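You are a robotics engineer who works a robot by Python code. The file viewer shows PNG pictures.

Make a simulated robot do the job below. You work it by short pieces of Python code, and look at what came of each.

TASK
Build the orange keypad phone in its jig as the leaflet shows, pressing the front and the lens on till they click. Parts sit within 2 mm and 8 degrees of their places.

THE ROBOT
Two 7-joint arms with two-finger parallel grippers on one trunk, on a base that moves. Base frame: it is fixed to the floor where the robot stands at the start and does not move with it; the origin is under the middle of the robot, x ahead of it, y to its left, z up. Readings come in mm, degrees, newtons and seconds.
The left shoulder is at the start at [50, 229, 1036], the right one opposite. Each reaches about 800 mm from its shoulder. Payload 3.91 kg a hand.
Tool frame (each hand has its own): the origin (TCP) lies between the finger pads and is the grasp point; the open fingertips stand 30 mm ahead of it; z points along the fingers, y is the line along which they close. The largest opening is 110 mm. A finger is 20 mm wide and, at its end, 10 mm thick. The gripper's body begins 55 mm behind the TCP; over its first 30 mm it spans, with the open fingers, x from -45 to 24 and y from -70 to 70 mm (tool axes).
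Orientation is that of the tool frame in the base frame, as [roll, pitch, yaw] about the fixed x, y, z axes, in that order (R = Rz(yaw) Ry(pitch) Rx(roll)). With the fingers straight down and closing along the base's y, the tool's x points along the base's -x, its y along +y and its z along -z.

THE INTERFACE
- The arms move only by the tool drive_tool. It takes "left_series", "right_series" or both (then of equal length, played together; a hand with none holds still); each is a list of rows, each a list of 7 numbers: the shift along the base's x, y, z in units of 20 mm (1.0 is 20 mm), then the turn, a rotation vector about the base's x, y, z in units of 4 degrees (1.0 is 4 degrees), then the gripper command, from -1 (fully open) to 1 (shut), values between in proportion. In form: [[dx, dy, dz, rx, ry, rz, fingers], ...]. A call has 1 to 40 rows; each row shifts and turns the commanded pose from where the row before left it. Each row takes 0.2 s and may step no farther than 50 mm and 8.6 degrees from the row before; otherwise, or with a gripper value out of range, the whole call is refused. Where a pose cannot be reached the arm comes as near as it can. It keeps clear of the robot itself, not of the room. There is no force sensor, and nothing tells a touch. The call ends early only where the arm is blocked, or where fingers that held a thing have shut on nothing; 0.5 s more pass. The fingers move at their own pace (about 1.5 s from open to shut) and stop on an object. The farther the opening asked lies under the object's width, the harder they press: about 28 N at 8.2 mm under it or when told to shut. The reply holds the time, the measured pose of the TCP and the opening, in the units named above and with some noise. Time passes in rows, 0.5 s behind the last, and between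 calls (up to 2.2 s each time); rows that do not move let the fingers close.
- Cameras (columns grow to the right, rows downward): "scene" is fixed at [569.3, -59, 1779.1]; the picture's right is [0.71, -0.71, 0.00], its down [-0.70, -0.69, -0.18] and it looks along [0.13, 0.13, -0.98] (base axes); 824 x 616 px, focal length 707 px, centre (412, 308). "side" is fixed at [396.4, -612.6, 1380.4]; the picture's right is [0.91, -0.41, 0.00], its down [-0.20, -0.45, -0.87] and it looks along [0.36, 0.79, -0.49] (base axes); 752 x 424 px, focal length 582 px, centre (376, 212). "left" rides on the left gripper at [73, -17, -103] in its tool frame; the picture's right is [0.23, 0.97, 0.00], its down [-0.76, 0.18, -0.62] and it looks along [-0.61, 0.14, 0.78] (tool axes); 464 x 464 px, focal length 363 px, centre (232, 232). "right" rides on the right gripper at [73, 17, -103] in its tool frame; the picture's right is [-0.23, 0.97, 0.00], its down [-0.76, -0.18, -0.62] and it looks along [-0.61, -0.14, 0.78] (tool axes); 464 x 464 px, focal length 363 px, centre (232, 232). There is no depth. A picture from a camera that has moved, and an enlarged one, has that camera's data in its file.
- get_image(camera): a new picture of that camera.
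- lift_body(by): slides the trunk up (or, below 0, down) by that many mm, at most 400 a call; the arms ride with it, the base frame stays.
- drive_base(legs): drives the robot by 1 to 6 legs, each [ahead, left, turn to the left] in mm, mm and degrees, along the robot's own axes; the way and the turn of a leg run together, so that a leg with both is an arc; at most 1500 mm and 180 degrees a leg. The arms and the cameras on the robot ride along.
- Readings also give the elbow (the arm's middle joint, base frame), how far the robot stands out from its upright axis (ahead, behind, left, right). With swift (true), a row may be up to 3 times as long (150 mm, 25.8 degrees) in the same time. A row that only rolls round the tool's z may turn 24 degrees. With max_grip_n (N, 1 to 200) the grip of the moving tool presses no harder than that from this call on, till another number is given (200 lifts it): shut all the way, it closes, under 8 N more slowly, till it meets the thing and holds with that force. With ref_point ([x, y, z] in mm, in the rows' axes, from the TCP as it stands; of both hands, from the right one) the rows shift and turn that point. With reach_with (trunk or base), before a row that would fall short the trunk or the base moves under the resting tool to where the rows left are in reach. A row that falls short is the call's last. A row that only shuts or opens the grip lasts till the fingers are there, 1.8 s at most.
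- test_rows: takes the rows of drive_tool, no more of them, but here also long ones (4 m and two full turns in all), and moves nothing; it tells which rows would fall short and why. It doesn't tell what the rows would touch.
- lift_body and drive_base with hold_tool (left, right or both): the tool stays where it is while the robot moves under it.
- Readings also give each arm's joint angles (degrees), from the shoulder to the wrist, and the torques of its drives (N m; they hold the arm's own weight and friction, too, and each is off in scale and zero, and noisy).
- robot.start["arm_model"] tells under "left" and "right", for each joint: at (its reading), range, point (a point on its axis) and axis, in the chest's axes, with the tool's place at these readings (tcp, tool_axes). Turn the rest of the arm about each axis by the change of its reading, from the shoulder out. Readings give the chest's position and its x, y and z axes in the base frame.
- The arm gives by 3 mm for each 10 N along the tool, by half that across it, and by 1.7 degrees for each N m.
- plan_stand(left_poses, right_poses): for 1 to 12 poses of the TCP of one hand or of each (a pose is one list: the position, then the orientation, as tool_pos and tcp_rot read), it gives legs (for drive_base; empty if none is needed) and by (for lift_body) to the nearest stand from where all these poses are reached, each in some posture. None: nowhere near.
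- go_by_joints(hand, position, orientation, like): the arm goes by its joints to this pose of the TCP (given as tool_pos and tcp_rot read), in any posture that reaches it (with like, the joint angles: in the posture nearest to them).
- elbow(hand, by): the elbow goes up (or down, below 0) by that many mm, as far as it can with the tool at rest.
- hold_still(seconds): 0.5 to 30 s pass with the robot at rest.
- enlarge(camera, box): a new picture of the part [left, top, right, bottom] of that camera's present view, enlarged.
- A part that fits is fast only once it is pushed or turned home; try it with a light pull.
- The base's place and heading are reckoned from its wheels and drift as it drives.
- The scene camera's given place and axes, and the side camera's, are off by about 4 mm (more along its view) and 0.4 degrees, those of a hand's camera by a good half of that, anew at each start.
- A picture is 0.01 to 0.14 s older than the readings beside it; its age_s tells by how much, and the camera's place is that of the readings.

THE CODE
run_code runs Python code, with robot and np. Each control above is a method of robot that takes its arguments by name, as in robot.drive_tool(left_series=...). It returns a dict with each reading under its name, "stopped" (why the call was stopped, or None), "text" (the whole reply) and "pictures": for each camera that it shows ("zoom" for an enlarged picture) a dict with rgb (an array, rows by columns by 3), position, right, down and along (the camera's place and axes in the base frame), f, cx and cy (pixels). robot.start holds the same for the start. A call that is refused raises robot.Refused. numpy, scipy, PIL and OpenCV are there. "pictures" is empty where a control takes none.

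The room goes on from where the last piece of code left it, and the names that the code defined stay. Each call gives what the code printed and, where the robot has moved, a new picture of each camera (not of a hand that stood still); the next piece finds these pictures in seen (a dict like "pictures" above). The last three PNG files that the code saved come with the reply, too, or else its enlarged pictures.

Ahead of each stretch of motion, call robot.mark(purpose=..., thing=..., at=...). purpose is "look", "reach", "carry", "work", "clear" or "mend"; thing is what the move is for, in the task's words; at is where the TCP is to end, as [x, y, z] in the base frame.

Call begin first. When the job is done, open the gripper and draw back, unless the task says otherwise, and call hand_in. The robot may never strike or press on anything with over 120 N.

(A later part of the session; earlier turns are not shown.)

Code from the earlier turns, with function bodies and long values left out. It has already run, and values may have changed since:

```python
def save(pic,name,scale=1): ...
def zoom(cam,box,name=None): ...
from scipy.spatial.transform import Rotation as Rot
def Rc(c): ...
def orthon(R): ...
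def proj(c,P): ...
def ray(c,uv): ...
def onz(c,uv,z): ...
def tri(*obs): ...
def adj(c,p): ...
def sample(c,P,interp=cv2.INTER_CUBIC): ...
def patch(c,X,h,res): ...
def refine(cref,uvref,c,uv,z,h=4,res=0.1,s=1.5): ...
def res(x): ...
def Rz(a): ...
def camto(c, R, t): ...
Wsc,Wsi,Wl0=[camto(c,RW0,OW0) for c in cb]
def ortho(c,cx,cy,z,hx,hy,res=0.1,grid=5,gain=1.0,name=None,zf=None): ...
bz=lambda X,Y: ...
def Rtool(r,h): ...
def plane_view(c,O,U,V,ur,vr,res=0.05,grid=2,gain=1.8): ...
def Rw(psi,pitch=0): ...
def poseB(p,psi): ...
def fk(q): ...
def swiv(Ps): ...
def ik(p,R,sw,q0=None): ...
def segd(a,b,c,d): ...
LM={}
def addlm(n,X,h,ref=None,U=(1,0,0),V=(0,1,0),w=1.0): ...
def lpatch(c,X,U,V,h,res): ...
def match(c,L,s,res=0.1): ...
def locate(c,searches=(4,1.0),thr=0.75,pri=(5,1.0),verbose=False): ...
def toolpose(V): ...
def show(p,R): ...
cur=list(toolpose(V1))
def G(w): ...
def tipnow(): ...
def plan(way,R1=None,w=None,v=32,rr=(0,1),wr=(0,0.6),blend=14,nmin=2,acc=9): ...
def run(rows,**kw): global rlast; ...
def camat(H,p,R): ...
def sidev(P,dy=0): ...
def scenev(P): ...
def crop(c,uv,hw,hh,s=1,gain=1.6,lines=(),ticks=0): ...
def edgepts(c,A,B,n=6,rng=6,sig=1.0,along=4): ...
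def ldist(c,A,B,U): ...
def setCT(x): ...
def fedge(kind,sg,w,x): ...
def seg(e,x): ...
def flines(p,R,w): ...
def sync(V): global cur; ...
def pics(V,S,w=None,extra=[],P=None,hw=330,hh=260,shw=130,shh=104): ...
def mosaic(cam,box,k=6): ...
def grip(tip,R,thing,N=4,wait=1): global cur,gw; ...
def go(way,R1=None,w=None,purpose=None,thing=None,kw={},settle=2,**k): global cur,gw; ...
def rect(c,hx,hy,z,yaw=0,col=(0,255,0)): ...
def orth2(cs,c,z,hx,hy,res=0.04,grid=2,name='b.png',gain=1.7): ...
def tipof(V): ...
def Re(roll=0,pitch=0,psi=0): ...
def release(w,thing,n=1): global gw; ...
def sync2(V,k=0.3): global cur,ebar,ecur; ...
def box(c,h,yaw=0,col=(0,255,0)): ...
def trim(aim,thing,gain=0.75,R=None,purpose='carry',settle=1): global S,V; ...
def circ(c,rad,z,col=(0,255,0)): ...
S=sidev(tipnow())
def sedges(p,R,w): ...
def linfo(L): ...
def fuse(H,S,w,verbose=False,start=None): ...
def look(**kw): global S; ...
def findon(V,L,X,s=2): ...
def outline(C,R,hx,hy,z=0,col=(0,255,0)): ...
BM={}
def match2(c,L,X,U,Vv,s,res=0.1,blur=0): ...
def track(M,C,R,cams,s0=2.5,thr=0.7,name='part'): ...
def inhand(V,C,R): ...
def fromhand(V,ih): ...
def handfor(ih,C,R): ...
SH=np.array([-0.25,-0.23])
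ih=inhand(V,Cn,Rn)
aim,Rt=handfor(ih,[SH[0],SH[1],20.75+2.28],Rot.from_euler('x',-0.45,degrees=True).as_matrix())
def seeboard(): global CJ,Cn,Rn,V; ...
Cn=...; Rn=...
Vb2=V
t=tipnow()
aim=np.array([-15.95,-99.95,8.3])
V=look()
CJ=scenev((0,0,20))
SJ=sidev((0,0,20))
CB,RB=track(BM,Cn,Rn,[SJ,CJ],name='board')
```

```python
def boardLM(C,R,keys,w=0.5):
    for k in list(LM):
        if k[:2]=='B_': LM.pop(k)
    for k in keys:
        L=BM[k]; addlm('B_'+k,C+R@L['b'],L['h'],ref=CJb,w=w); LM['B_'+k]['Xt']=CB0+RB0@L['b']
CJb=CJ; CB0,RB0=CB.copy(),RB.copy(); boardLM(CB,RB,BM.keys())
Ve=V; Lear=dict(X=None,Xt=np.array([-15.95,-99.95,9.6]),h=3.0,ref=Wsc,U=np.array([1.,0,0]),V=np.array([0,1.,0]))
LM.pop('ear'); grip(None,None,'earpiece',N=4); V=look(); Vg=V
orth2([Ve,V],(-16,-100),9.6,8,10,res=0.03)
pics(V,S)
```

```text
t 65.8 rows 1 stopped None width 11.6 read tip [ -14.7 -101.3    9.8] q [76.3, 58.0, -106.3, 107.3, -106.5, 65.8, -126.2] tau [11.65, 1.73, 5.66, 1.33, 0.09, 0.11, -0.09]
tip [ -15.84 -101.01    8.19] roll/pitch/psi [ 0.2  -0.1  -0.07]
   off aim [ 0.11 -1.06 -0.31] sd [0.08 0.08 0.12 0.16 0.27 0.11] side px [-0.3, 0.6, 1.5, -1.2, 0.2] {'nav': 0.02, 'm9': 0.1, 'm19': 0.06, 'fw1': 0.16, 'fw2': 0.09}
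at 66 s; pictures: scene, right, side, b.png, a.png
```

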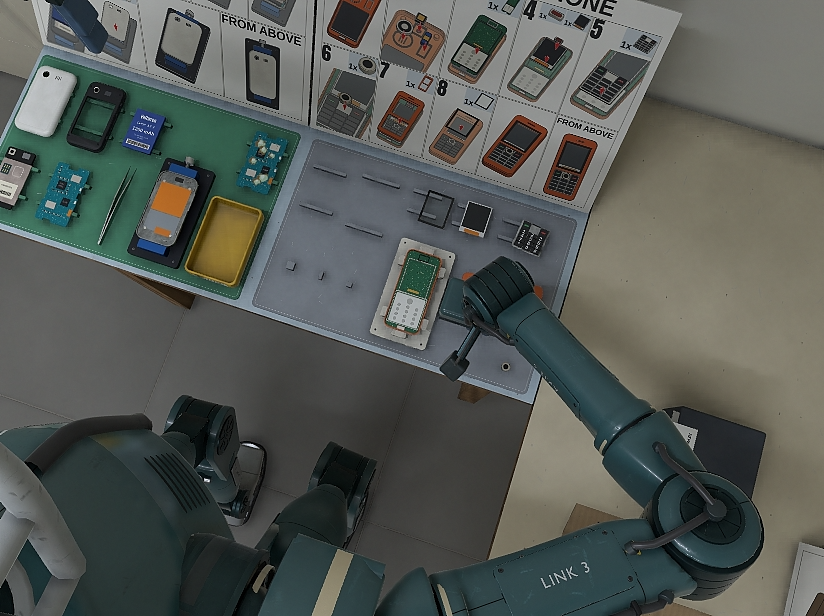

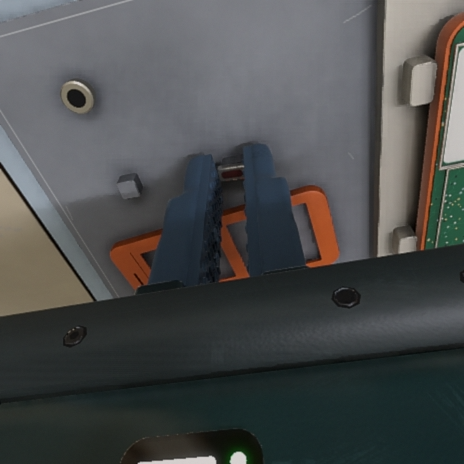

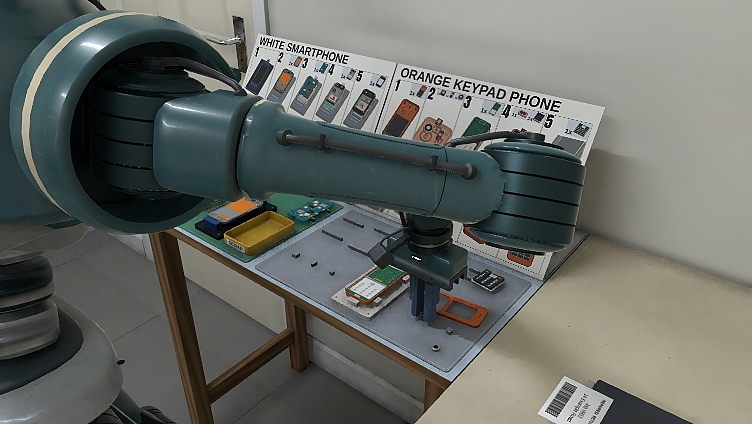

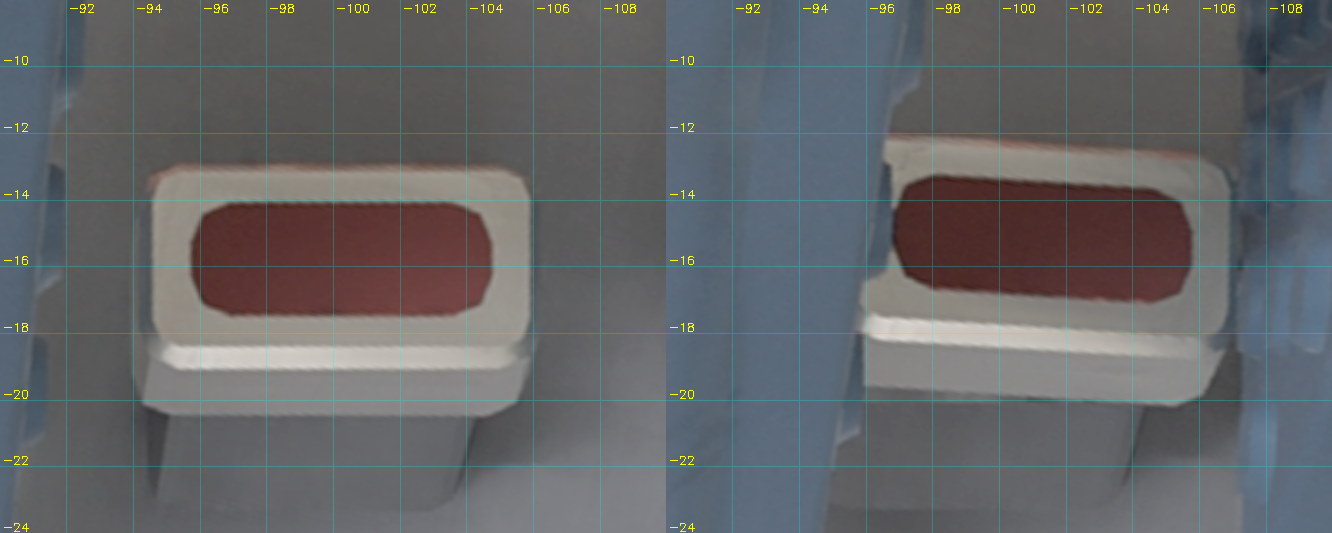

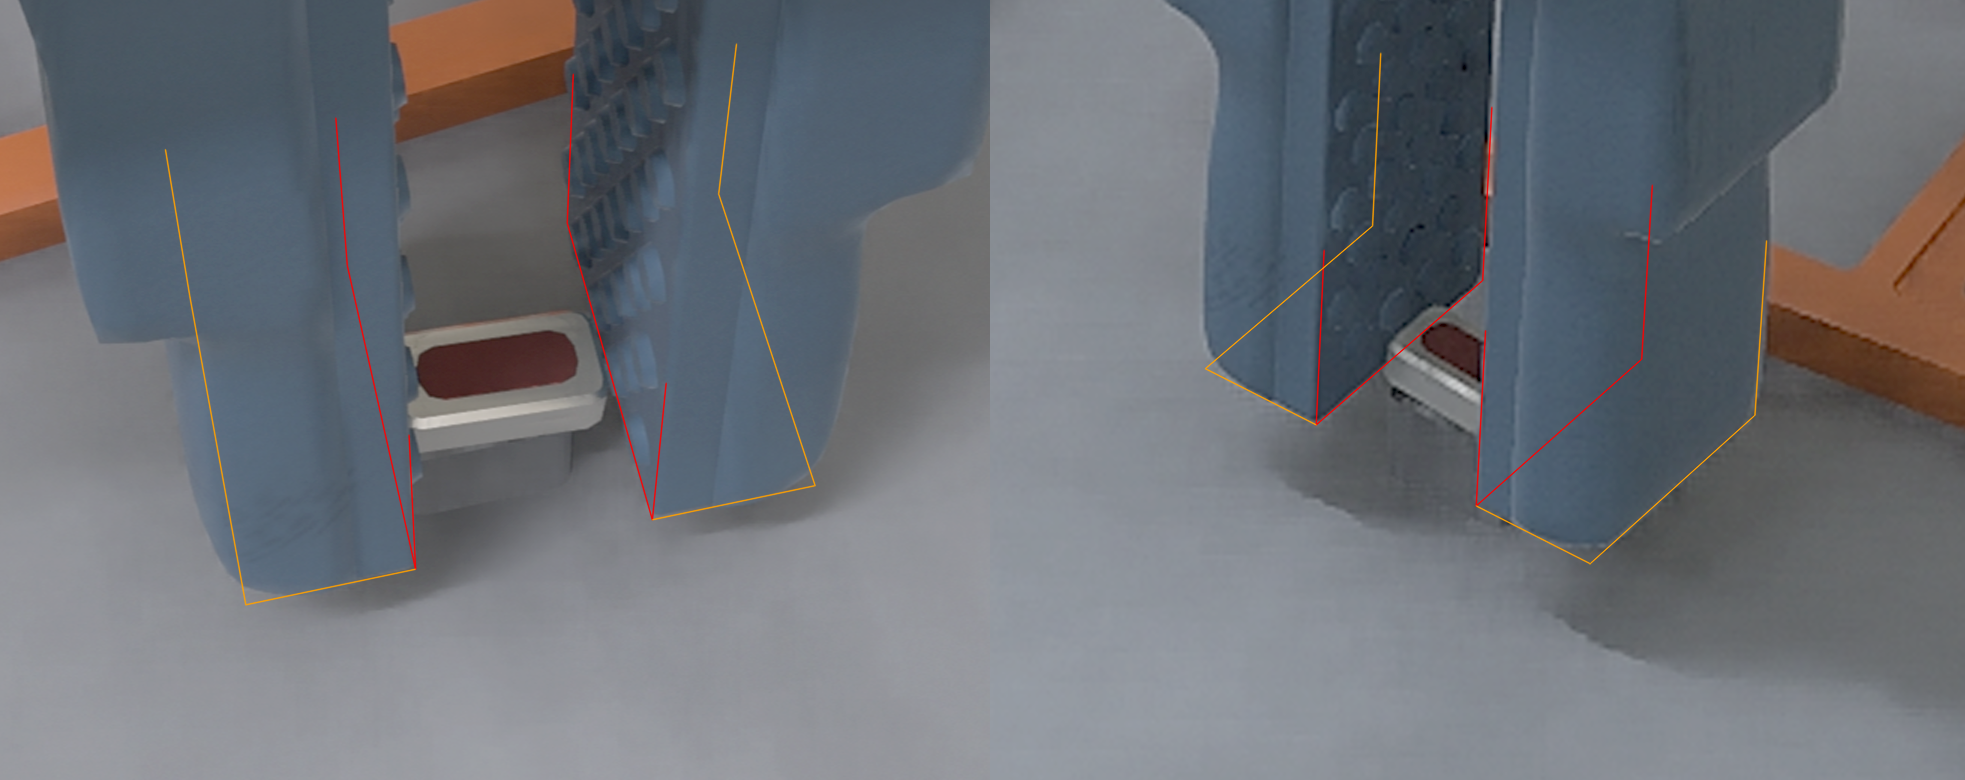

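```python
sync2(V,0.0); t=tipnow(); aim=np.array([47.4,0.15,22.3])
r=go([(t[0],t[1],42),(aim[0],aim[1],44),aim+[0,0,1.2]],Re(0,0,3.6),rr=(0.1,0.8),purpose='carry',thing='earpiece',acc=6,settle=5)
V=look(); pics(V,S); orth2([V,S],(48,0),tipof(V)[2]+1.7,8,10,res=0.03)
```

```text
e [ 0.41 -1.46  0.29] mean [ 0.32 -0.61  0.54]
t 69.5 rows 18 stopped None width 11.6 read tip [49.8 -1.1 25.9] q [78.4, 37.7, -103.0, 93.5, -101.1, 70.7, -124.7] tau [14.84, 0.97, 6.12, 1.22, 0.05, 0.17, -0.09]
tip [48.69 -0.2  23.87] roll/pitch/psi [-0.07 -0.08  3.4 ]
   off aim [ 1.29 -0.35  0.37] sd [0.06 0.04 0.11 0.07 0.07 0.06] side px [-0.1, -0.1, 0.8, -1.2, -1.0] {'sTL': 0.04, 'sTR': 0.13, 'm9': 0.03, 'm13': 0.01, 'dg2': 0.04, 'fw1': 0.21, 'fw2': 0.13, 'B_f': 0.03, 'B_g': 0.0, 'B_i': 0.03, 'B_j': 0.04}
at 70 s; pictures: scene, right, side, a.png, b.png
```

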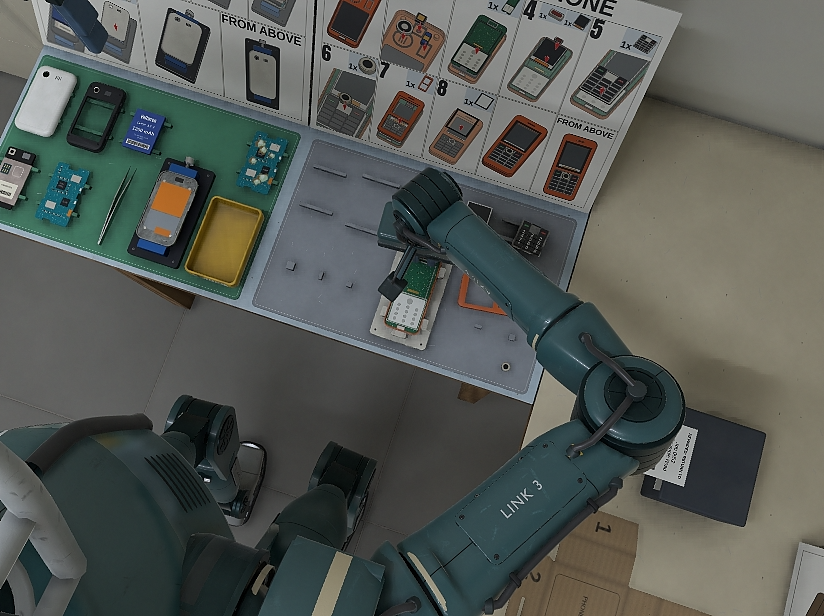

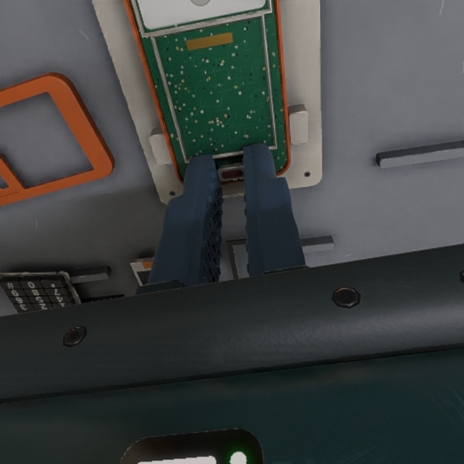

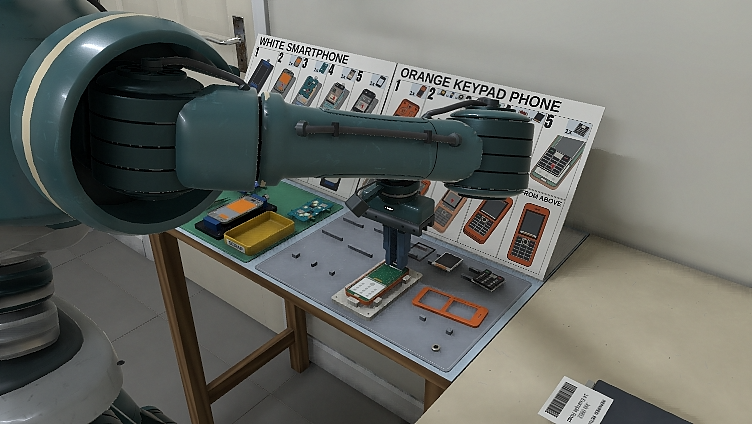

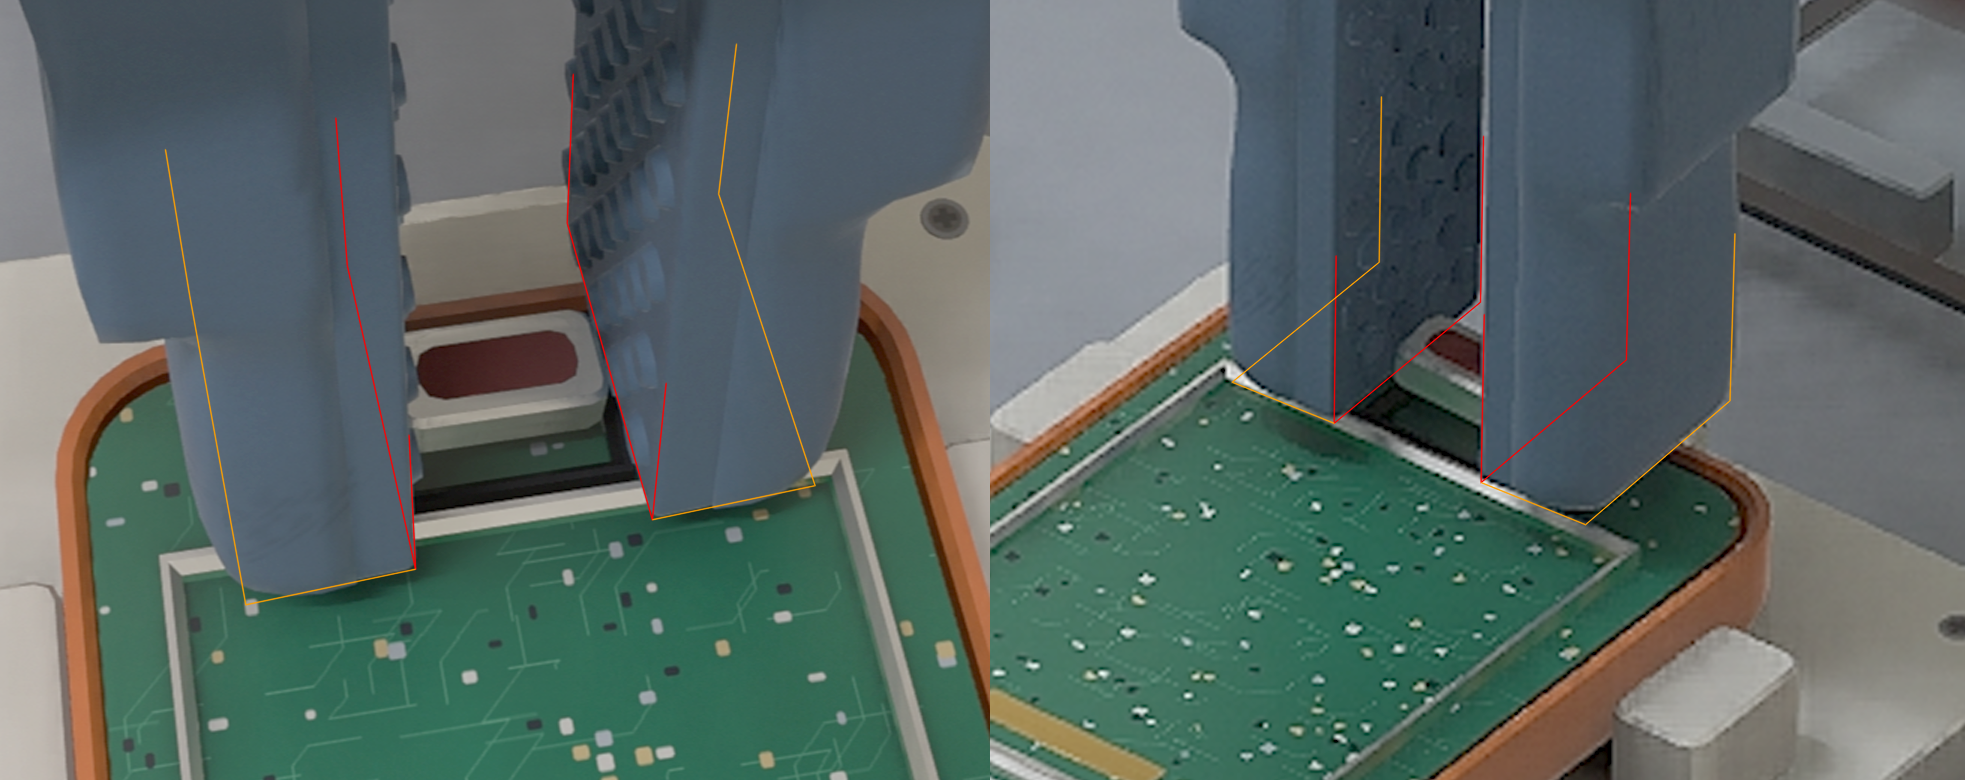

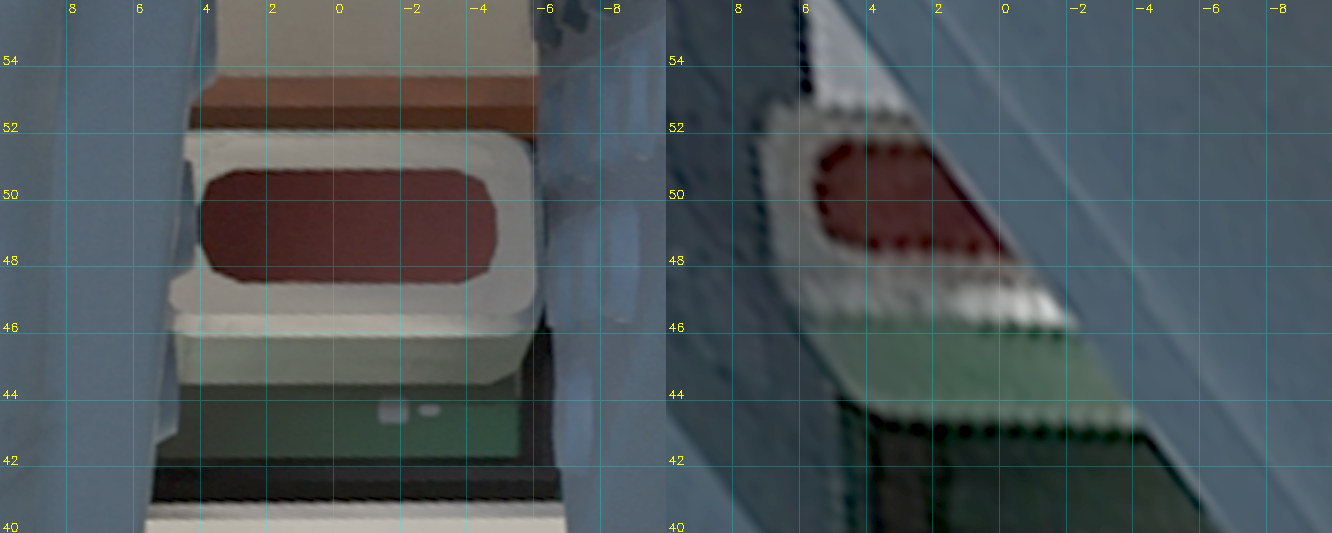

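```python
aim=np.array([48.16,0.07,22.3]); sync2(V,0.6)
r=go([aim+[0,0,0.15]],None,purpose='carry',thing='earpiece',acc=2,settle=6)
V=look(); d=tipof(V)-aim; print(d)
if np.abs(d[:2]).max()<0.5 and d[2]<0.7:
    release(16,'earpiece'); V=look()
pics(V,S,extra=[rect((47.9,0),3,6,22.7)])
```

```text
e [ 1.61 -0.96  0.9 ] mean [ 0.58 -0.68  0.61]
t 71.2 rows 8 stopped None width 11.6 read tip [46.8 -1.1 23.1] q [78.2, 37.8, -103.1, 93.6, -101.2, 70.5, -124.7] tau [14.53, 0.71, 5.88, 1.21, 0.07, 0.09, -0.1]
tip [47.79 -0.72 22.07] roll/pitch/psi [ 0.   -0.03  3.41]
   off aim [-0.37 -0.79 -0.38] sd [0.07 0.05 0.11 0.1  0.08 0.07] side px [0.1, 0.6, 0.9, -1.0, 0.4] {'sTL': 0.02, 'm9': 0.03, 'dg2': 0.01, 'fw1': 0.21, 'fw2': 0.12, 'B_f': 0.05, 'B_g': 0.03, 'B_i': 0.03, 'B_j': 0.07}
[-0.37 -0.79 -0.23]
at 71 s; pictures: scene, side, a.png
```

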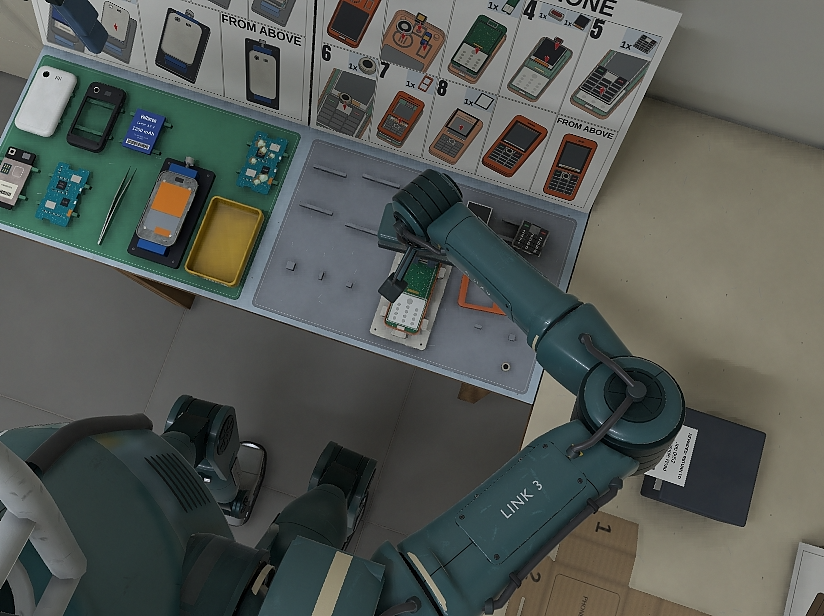

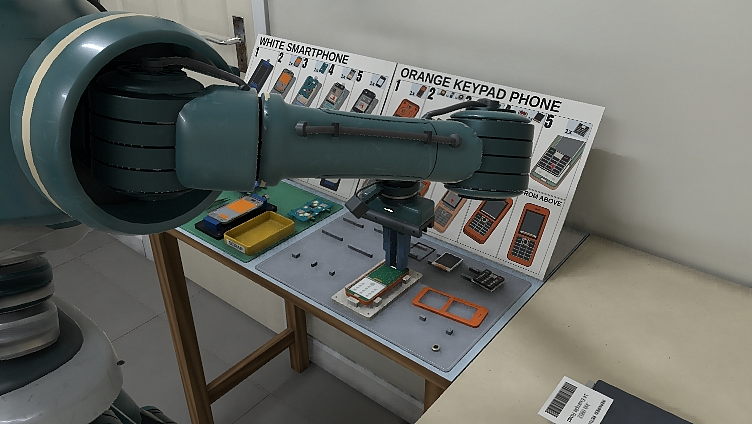

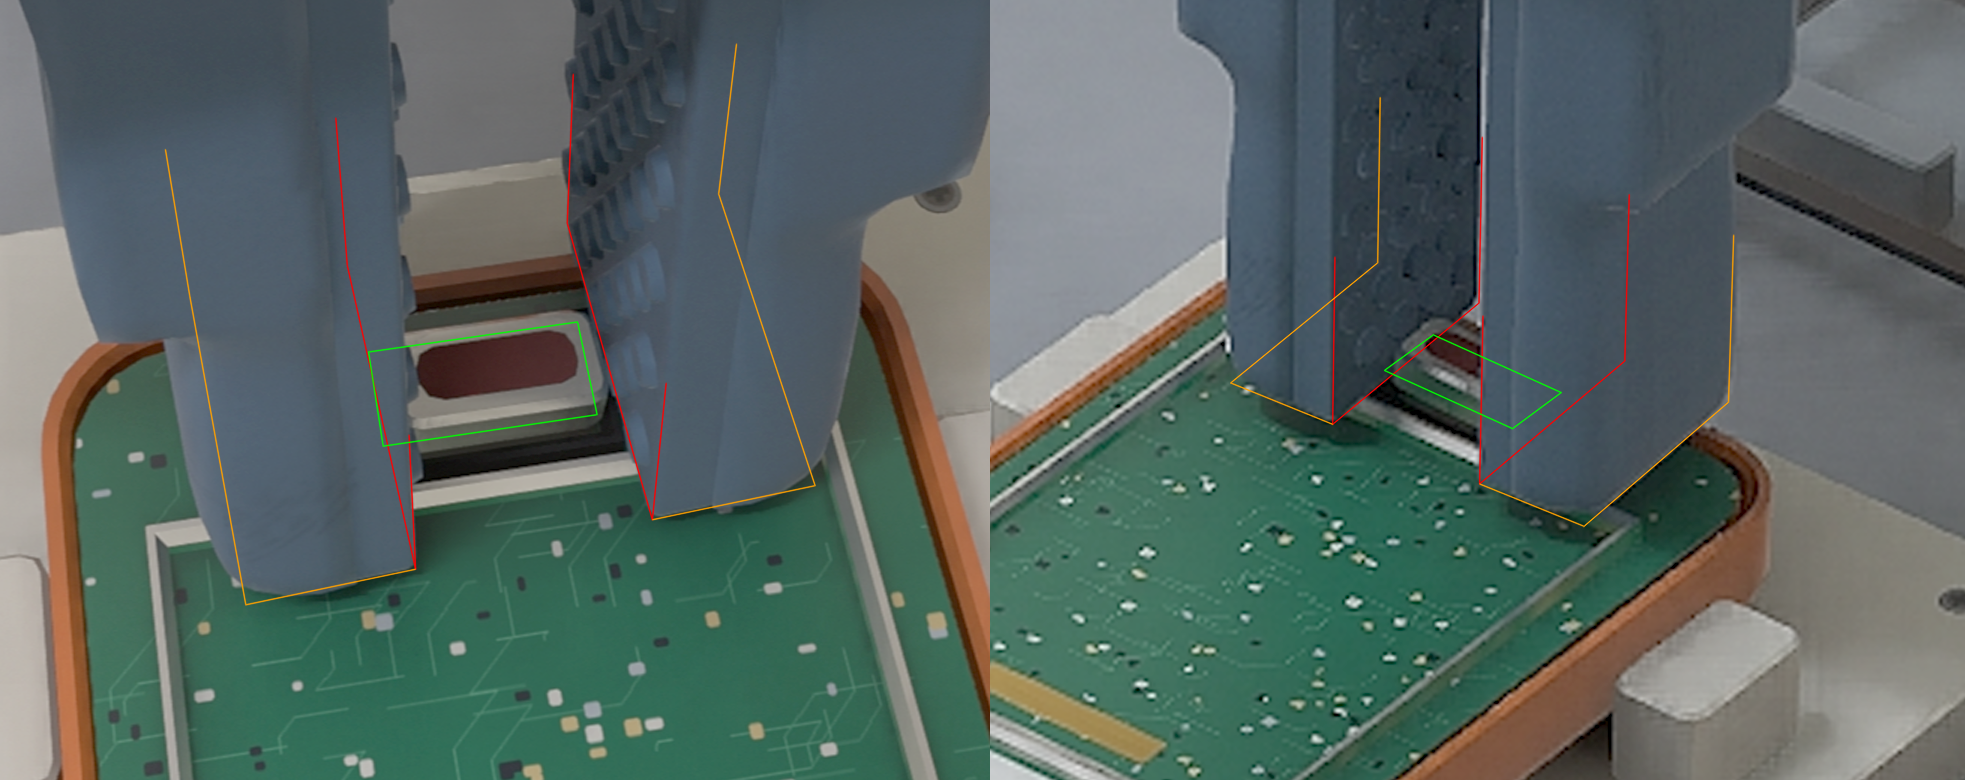

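```python
d=trim(aim,'earpiece',gain=0.65,settle=4)
if np.abs(d[:2]).max()<0.55 and d[2]<0.8:
    release(16,'earpiece'); V=look()
pics(V,S,extra=[rect((47.9,0),3,6,22.7)])
```

```text
e [ 0.83 -1.64  0.41] mean [ 0.63 -0.87  0.57]
t 72.5 rows 6 stopped None width 11.6 read tip [48.4  0.8 23.3] q [78.2, 37.5, -103.1, 93.4, -101.2, 70.5, -124.6] tau [14.64, 1.02, 5.59, 1.38, 0.13, 0.14, -0.05]
tip [48.37  0.58 22.08] roll/pitch/psi [-0.01 -0.04  3.4 ]
   off aim [ 0.34  0.79 -0.14] sd [0.07 0.05 0.11 0.07 0.06 0.07] side px [0.8, 0.1, 0.9, -1.6, 0.4] {'sTL': 0.03, 'm9': 0.03, 'm13': 0.09, 'dg2': 0.02, 'fw1': 0.18, 'fw2': 0.12, 'B_f': 0.02, 'B_g': 0.02, 'B_i': 0.04, 'B_j': 0.05}
   from wanted [ 0.21  0.51 -0.22]
t 73.1 rows 1 stopped None width 15.6 read tip [48.4  0.7 23.3] q [78.2, 37.5, -103.1, 93.4, -101.2, 70.5, -124.6] tau [14.59, 0.85, 5.76, 1.36, 0.06, 0.13, -0.09]
tip [48.38  0.54 22.08] roll/pitch/psi [-0.   -0.04  3.4 ]
   off aim [ 0.35  0.75 -0.14] sd [0.08 0.05 0.12 0.14 0.12 0.07] side px [0.8, 0.1, 0.9, -1.3, 0.5] {'sTL': 0.02, 'm9': 0.03, 'm13': 0.08, 'fw1': 0.19, 'fw2': 0.12, 'B_f': 0.03, 'B_g': 0.02, 'B_i': 0.03, 'B_j': 0.05}
at 73 s; pictures: scene, right, side, a.png
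```

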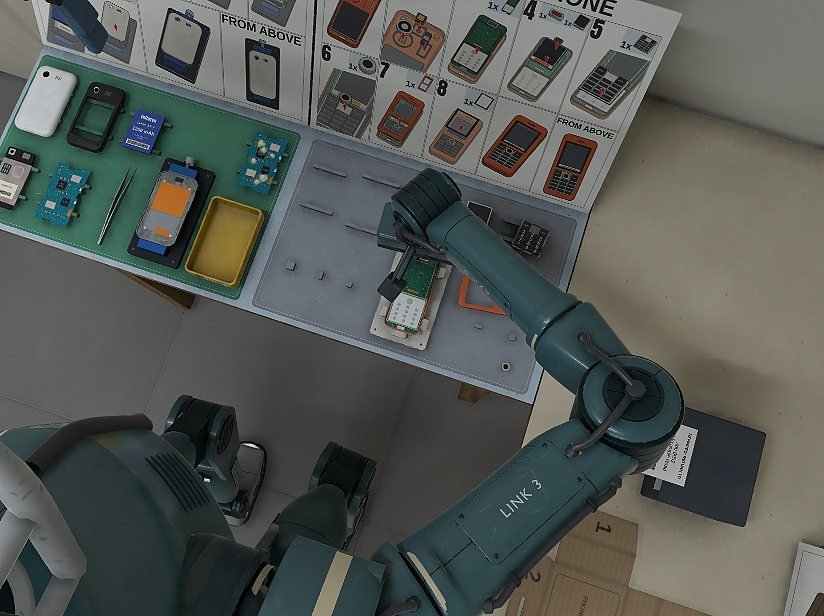

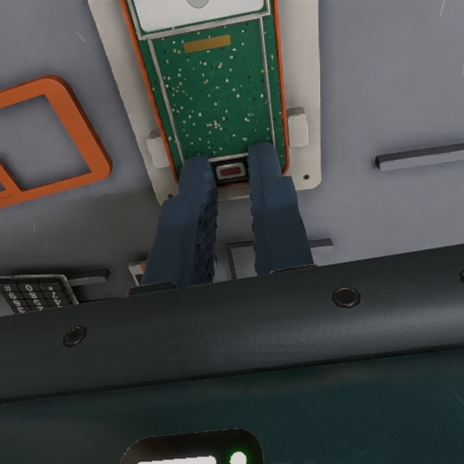

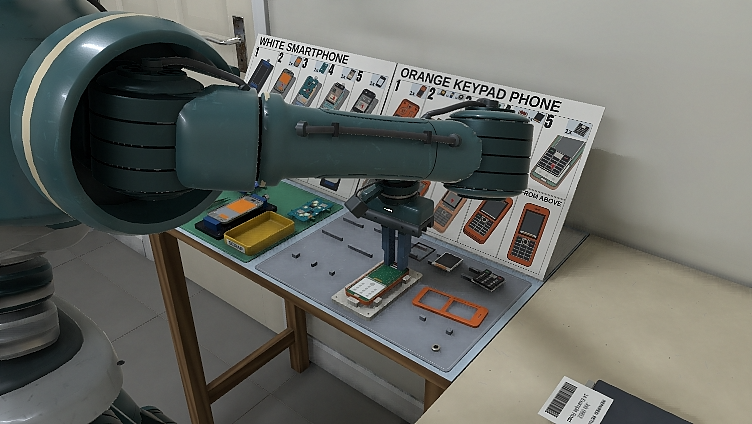

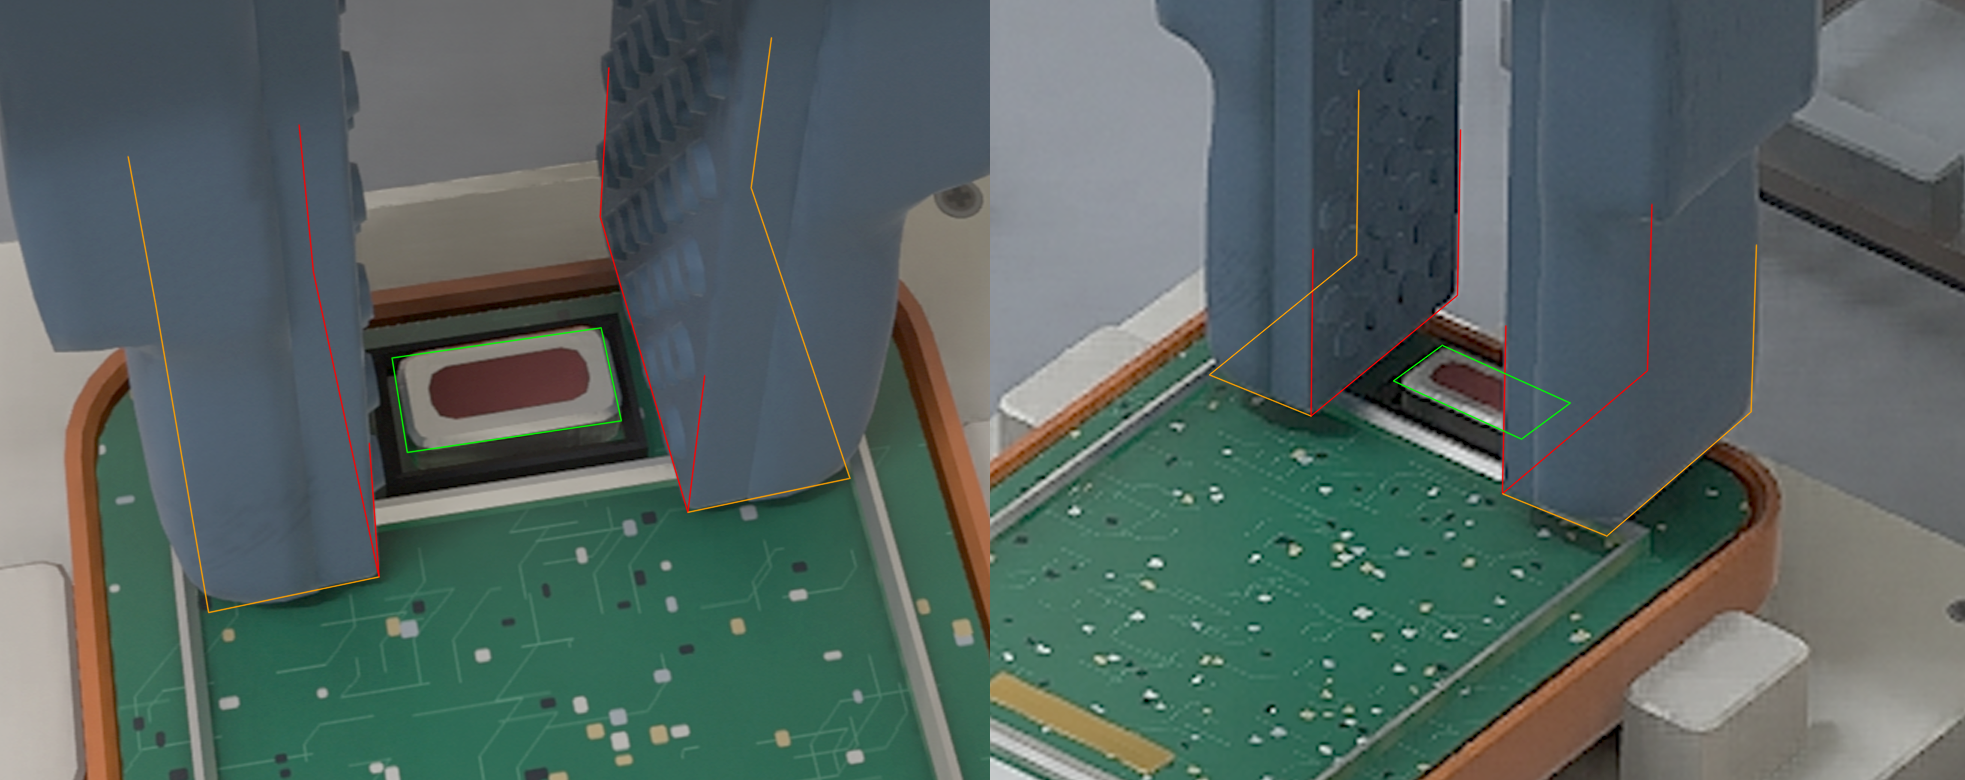

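```python
sync2(V,0.0); t=tipnow(); Cd=np.array([128.5,-50.75,10.0]); aim=np.array([128.3,-50.75,8.6])
r=go([(t[0],t[1],40),(aim[0],aim[1],36),aim+[-0.6,0,0.3]],Re(0,0,0),w=43,wr=(0.2,0.65),purpose='reach',thing='display',acc=5,settle=5)
V=look(); pics(V,S,extra=[rect(Cd,23,18,10)],hw=500,hh=400,shw=170,shh=135)
orth2([V,Wsc],(128.5,-50.75),10.0,26,22,res=0.06)
```

```text
e [ 1.18 -0.89  0.27] mean [ 0.74 -0.88  0.51]
t 76.8 rows 18 stopped None width 43.6 read tip [128.1 -50.2   9.6] q [76.4, 33.1, -100.2, 69.8, -95.2, 69.9, -141.6] tau [16.18, 1.14, 5.62, 0.61, 0.06, 0.15, -0.11]
tip [127.16 -51.92   9.81] roll/pitch/psi [-0.29  0.17  0.14]
   off aim [-0.54 -1.17  0.91] sd [0.06 0.07 0.1  0.09 0.14 0.06] side px [-0.3, 0.3, 0.6, -1.5, 0.2] {'kgreen': 0.03, 'kred': 0.02, 'm5': 0.0, 'm14': 0.1, 'm16': 0.02, 'mcTR': 0.05, 'dg1': 0.01, 'dg2': 0.01}
at 77 s; pictures: scene, right, side, a.png, b.png
```

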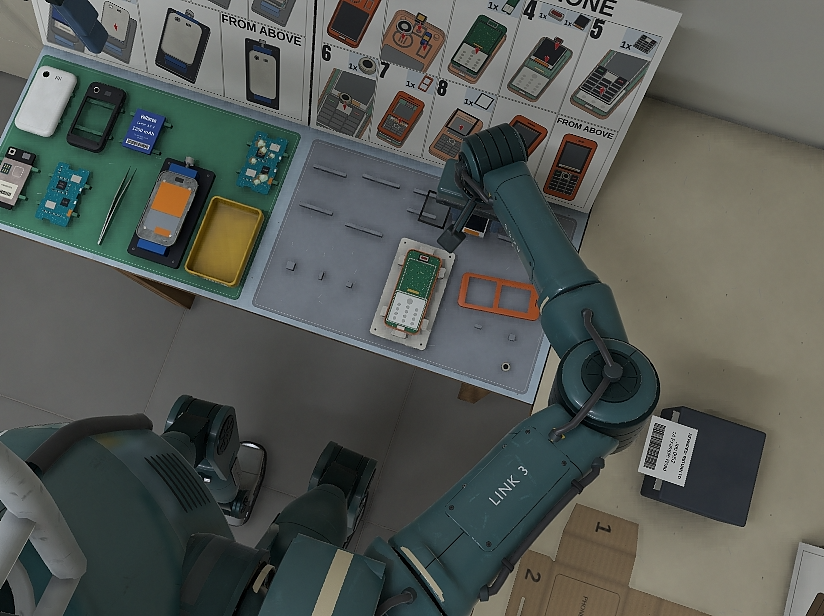

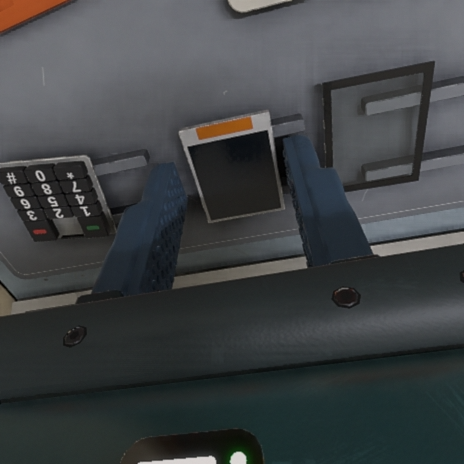

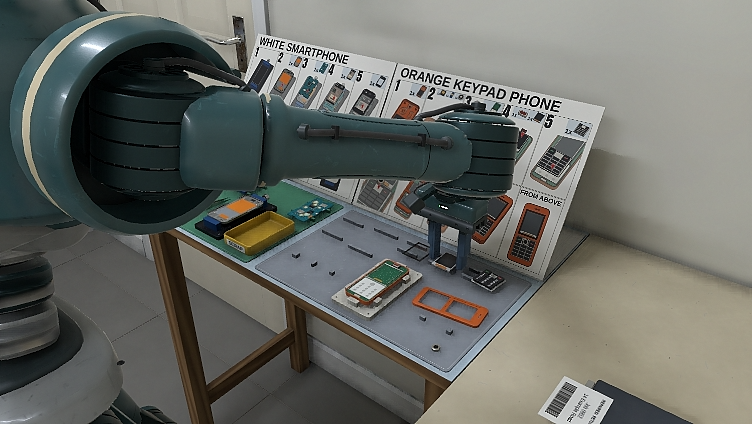

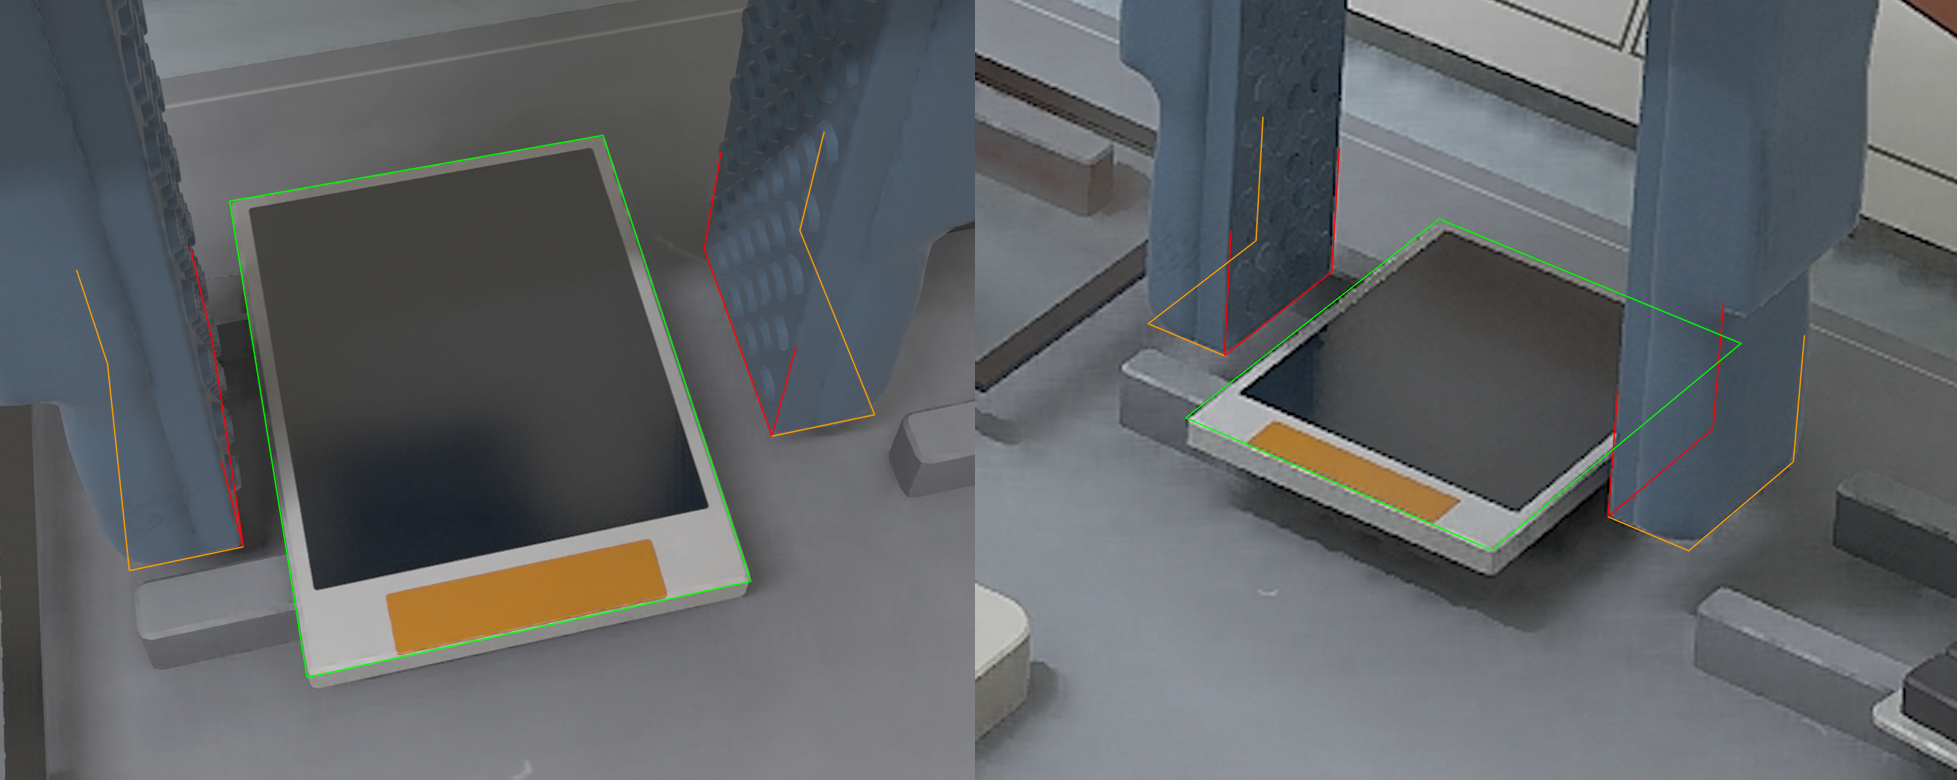

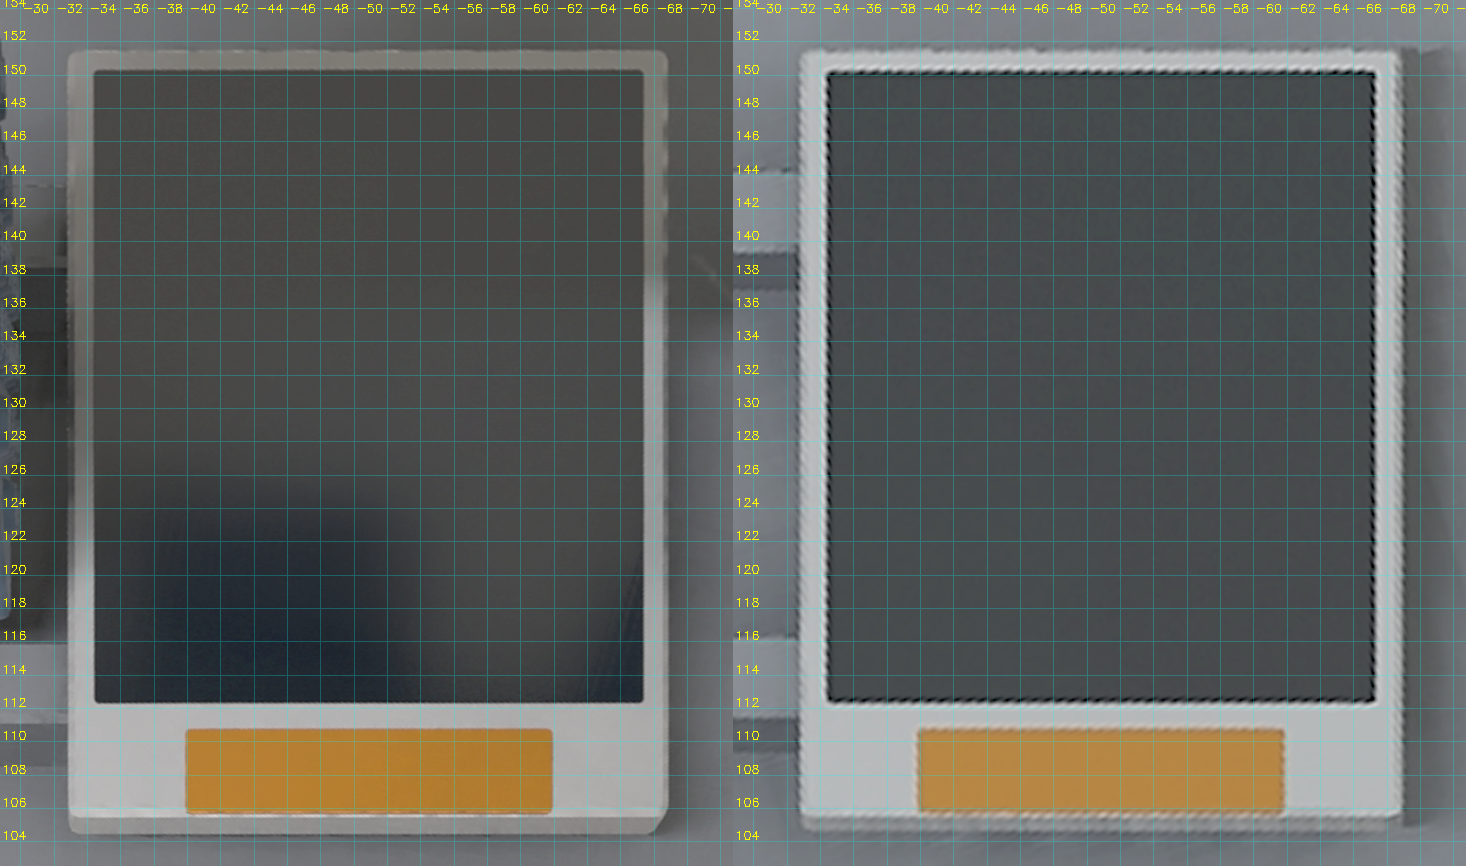

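```python
Cd=np.array([128.45,-50.87,10.0]); Vd=V
def marks(C,R,d,ref): return {n:dict(b=np.array(b,float),Xt=C+R@np.array(b,float),h=h,ref=ref,U=R[:,0],V=R[:,1]) for n,(b,h) in d.items()}
DM=marks(Cd,np.eye(3),{'g1':((-18,11,0.05),2.6),'g2':((-18,-11,0.05),2.6),'c1':((-16.1,16.2,0.05),1.4),'c2':((-16.1,-16.2,0.05),1.4),'c3':((21.4,16.2,0.05),1.3),'c4':((21.4,-16.2,0.05),1.3)},Vd)
aim=np.array([127.3,-50.87,8.5])
d=trim(aim,'display',gain=0.65,purpose='reach',settle=4)
if abs(d[1])<1.0 and abs(d[2])<0.65:
    LM.pop('dg1'); LM.pop('dg2'); grip(None,None,'display',N=5); V=look(); Cn,Rn=track(DM,Cd,np.eye(3),[V,S],name='display',s0=1.6); ih=inhand(V,Cn,Rn); print(ih[0])
pics(V,S,extra=[rect(Cd,23,18,10)],hw=500,hh=400,shw=170,shh=135)
```

```text
e [ 0.2  -2.04  1.42] mean [ 0.63 -1.11  0.69]
t 78.1 rows 6 stopped None width 43.6 read tip [128.1 -50.    9.3] q [76.3, 32.8, -100.2, 69.5, -95.2, 69.9, -141.6] tau [16.47, 1.02, 5.28, 0.85, 0.08, 0.15, -0.09]
tip [127.79 -50.67   8.78] roll/pitch/psi [-0.32  0.23  0.13]
   off aim [ 0.54  0.57 -0.17] sd [0.06 0.07 0.1  0.09 0.13 0.06] side px [-0.3, 0.3, 0.7, -1.3, 0.1] {'kgreen': 0.03, 'kred': 0.01, 'm5': 0.01, 'm14': 0.07, 'm16': 0.03, 'mcTR': 0.04, 'dg1': 0.01, 'dg2': 0.01}
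   from wanted [0.49 0.2  0.28]
t 79.1 rows 1 stopped None width 35.7 read tip [128.1 -50.    9.3] q [76.3, 32.8, -100.2, 69.5, -95.2, 69.9, -141.6] tau [16.46, 0.91, 5.64, 0.44, 0.12, 0.16, -0.05]
tip [127.9  -50.81   8.5 ] roll/pitch/psi [-0.36  0.12  0.16]
   off aim [ 0.65  0.42 -0.46] sd [0.1  0.07 0.14 0.11 0.16 0.08] side px [1.2, -0.0, 0.3, -1.1, 0.5] {'kgreen': 0.02, 'kred': 0.01, 'm5': 0.07, 'm14': 0.14, 'm16': 0.07, 'mcTR': 0.03}
display at [128.38 -50.75  10.23] rpy [0.86 0.11 0.02] n [6, 5] err 0.02 0.06
[-0.47  0.04 -1.73]
at 79 s; pictures: scene, right, side, a.png
```

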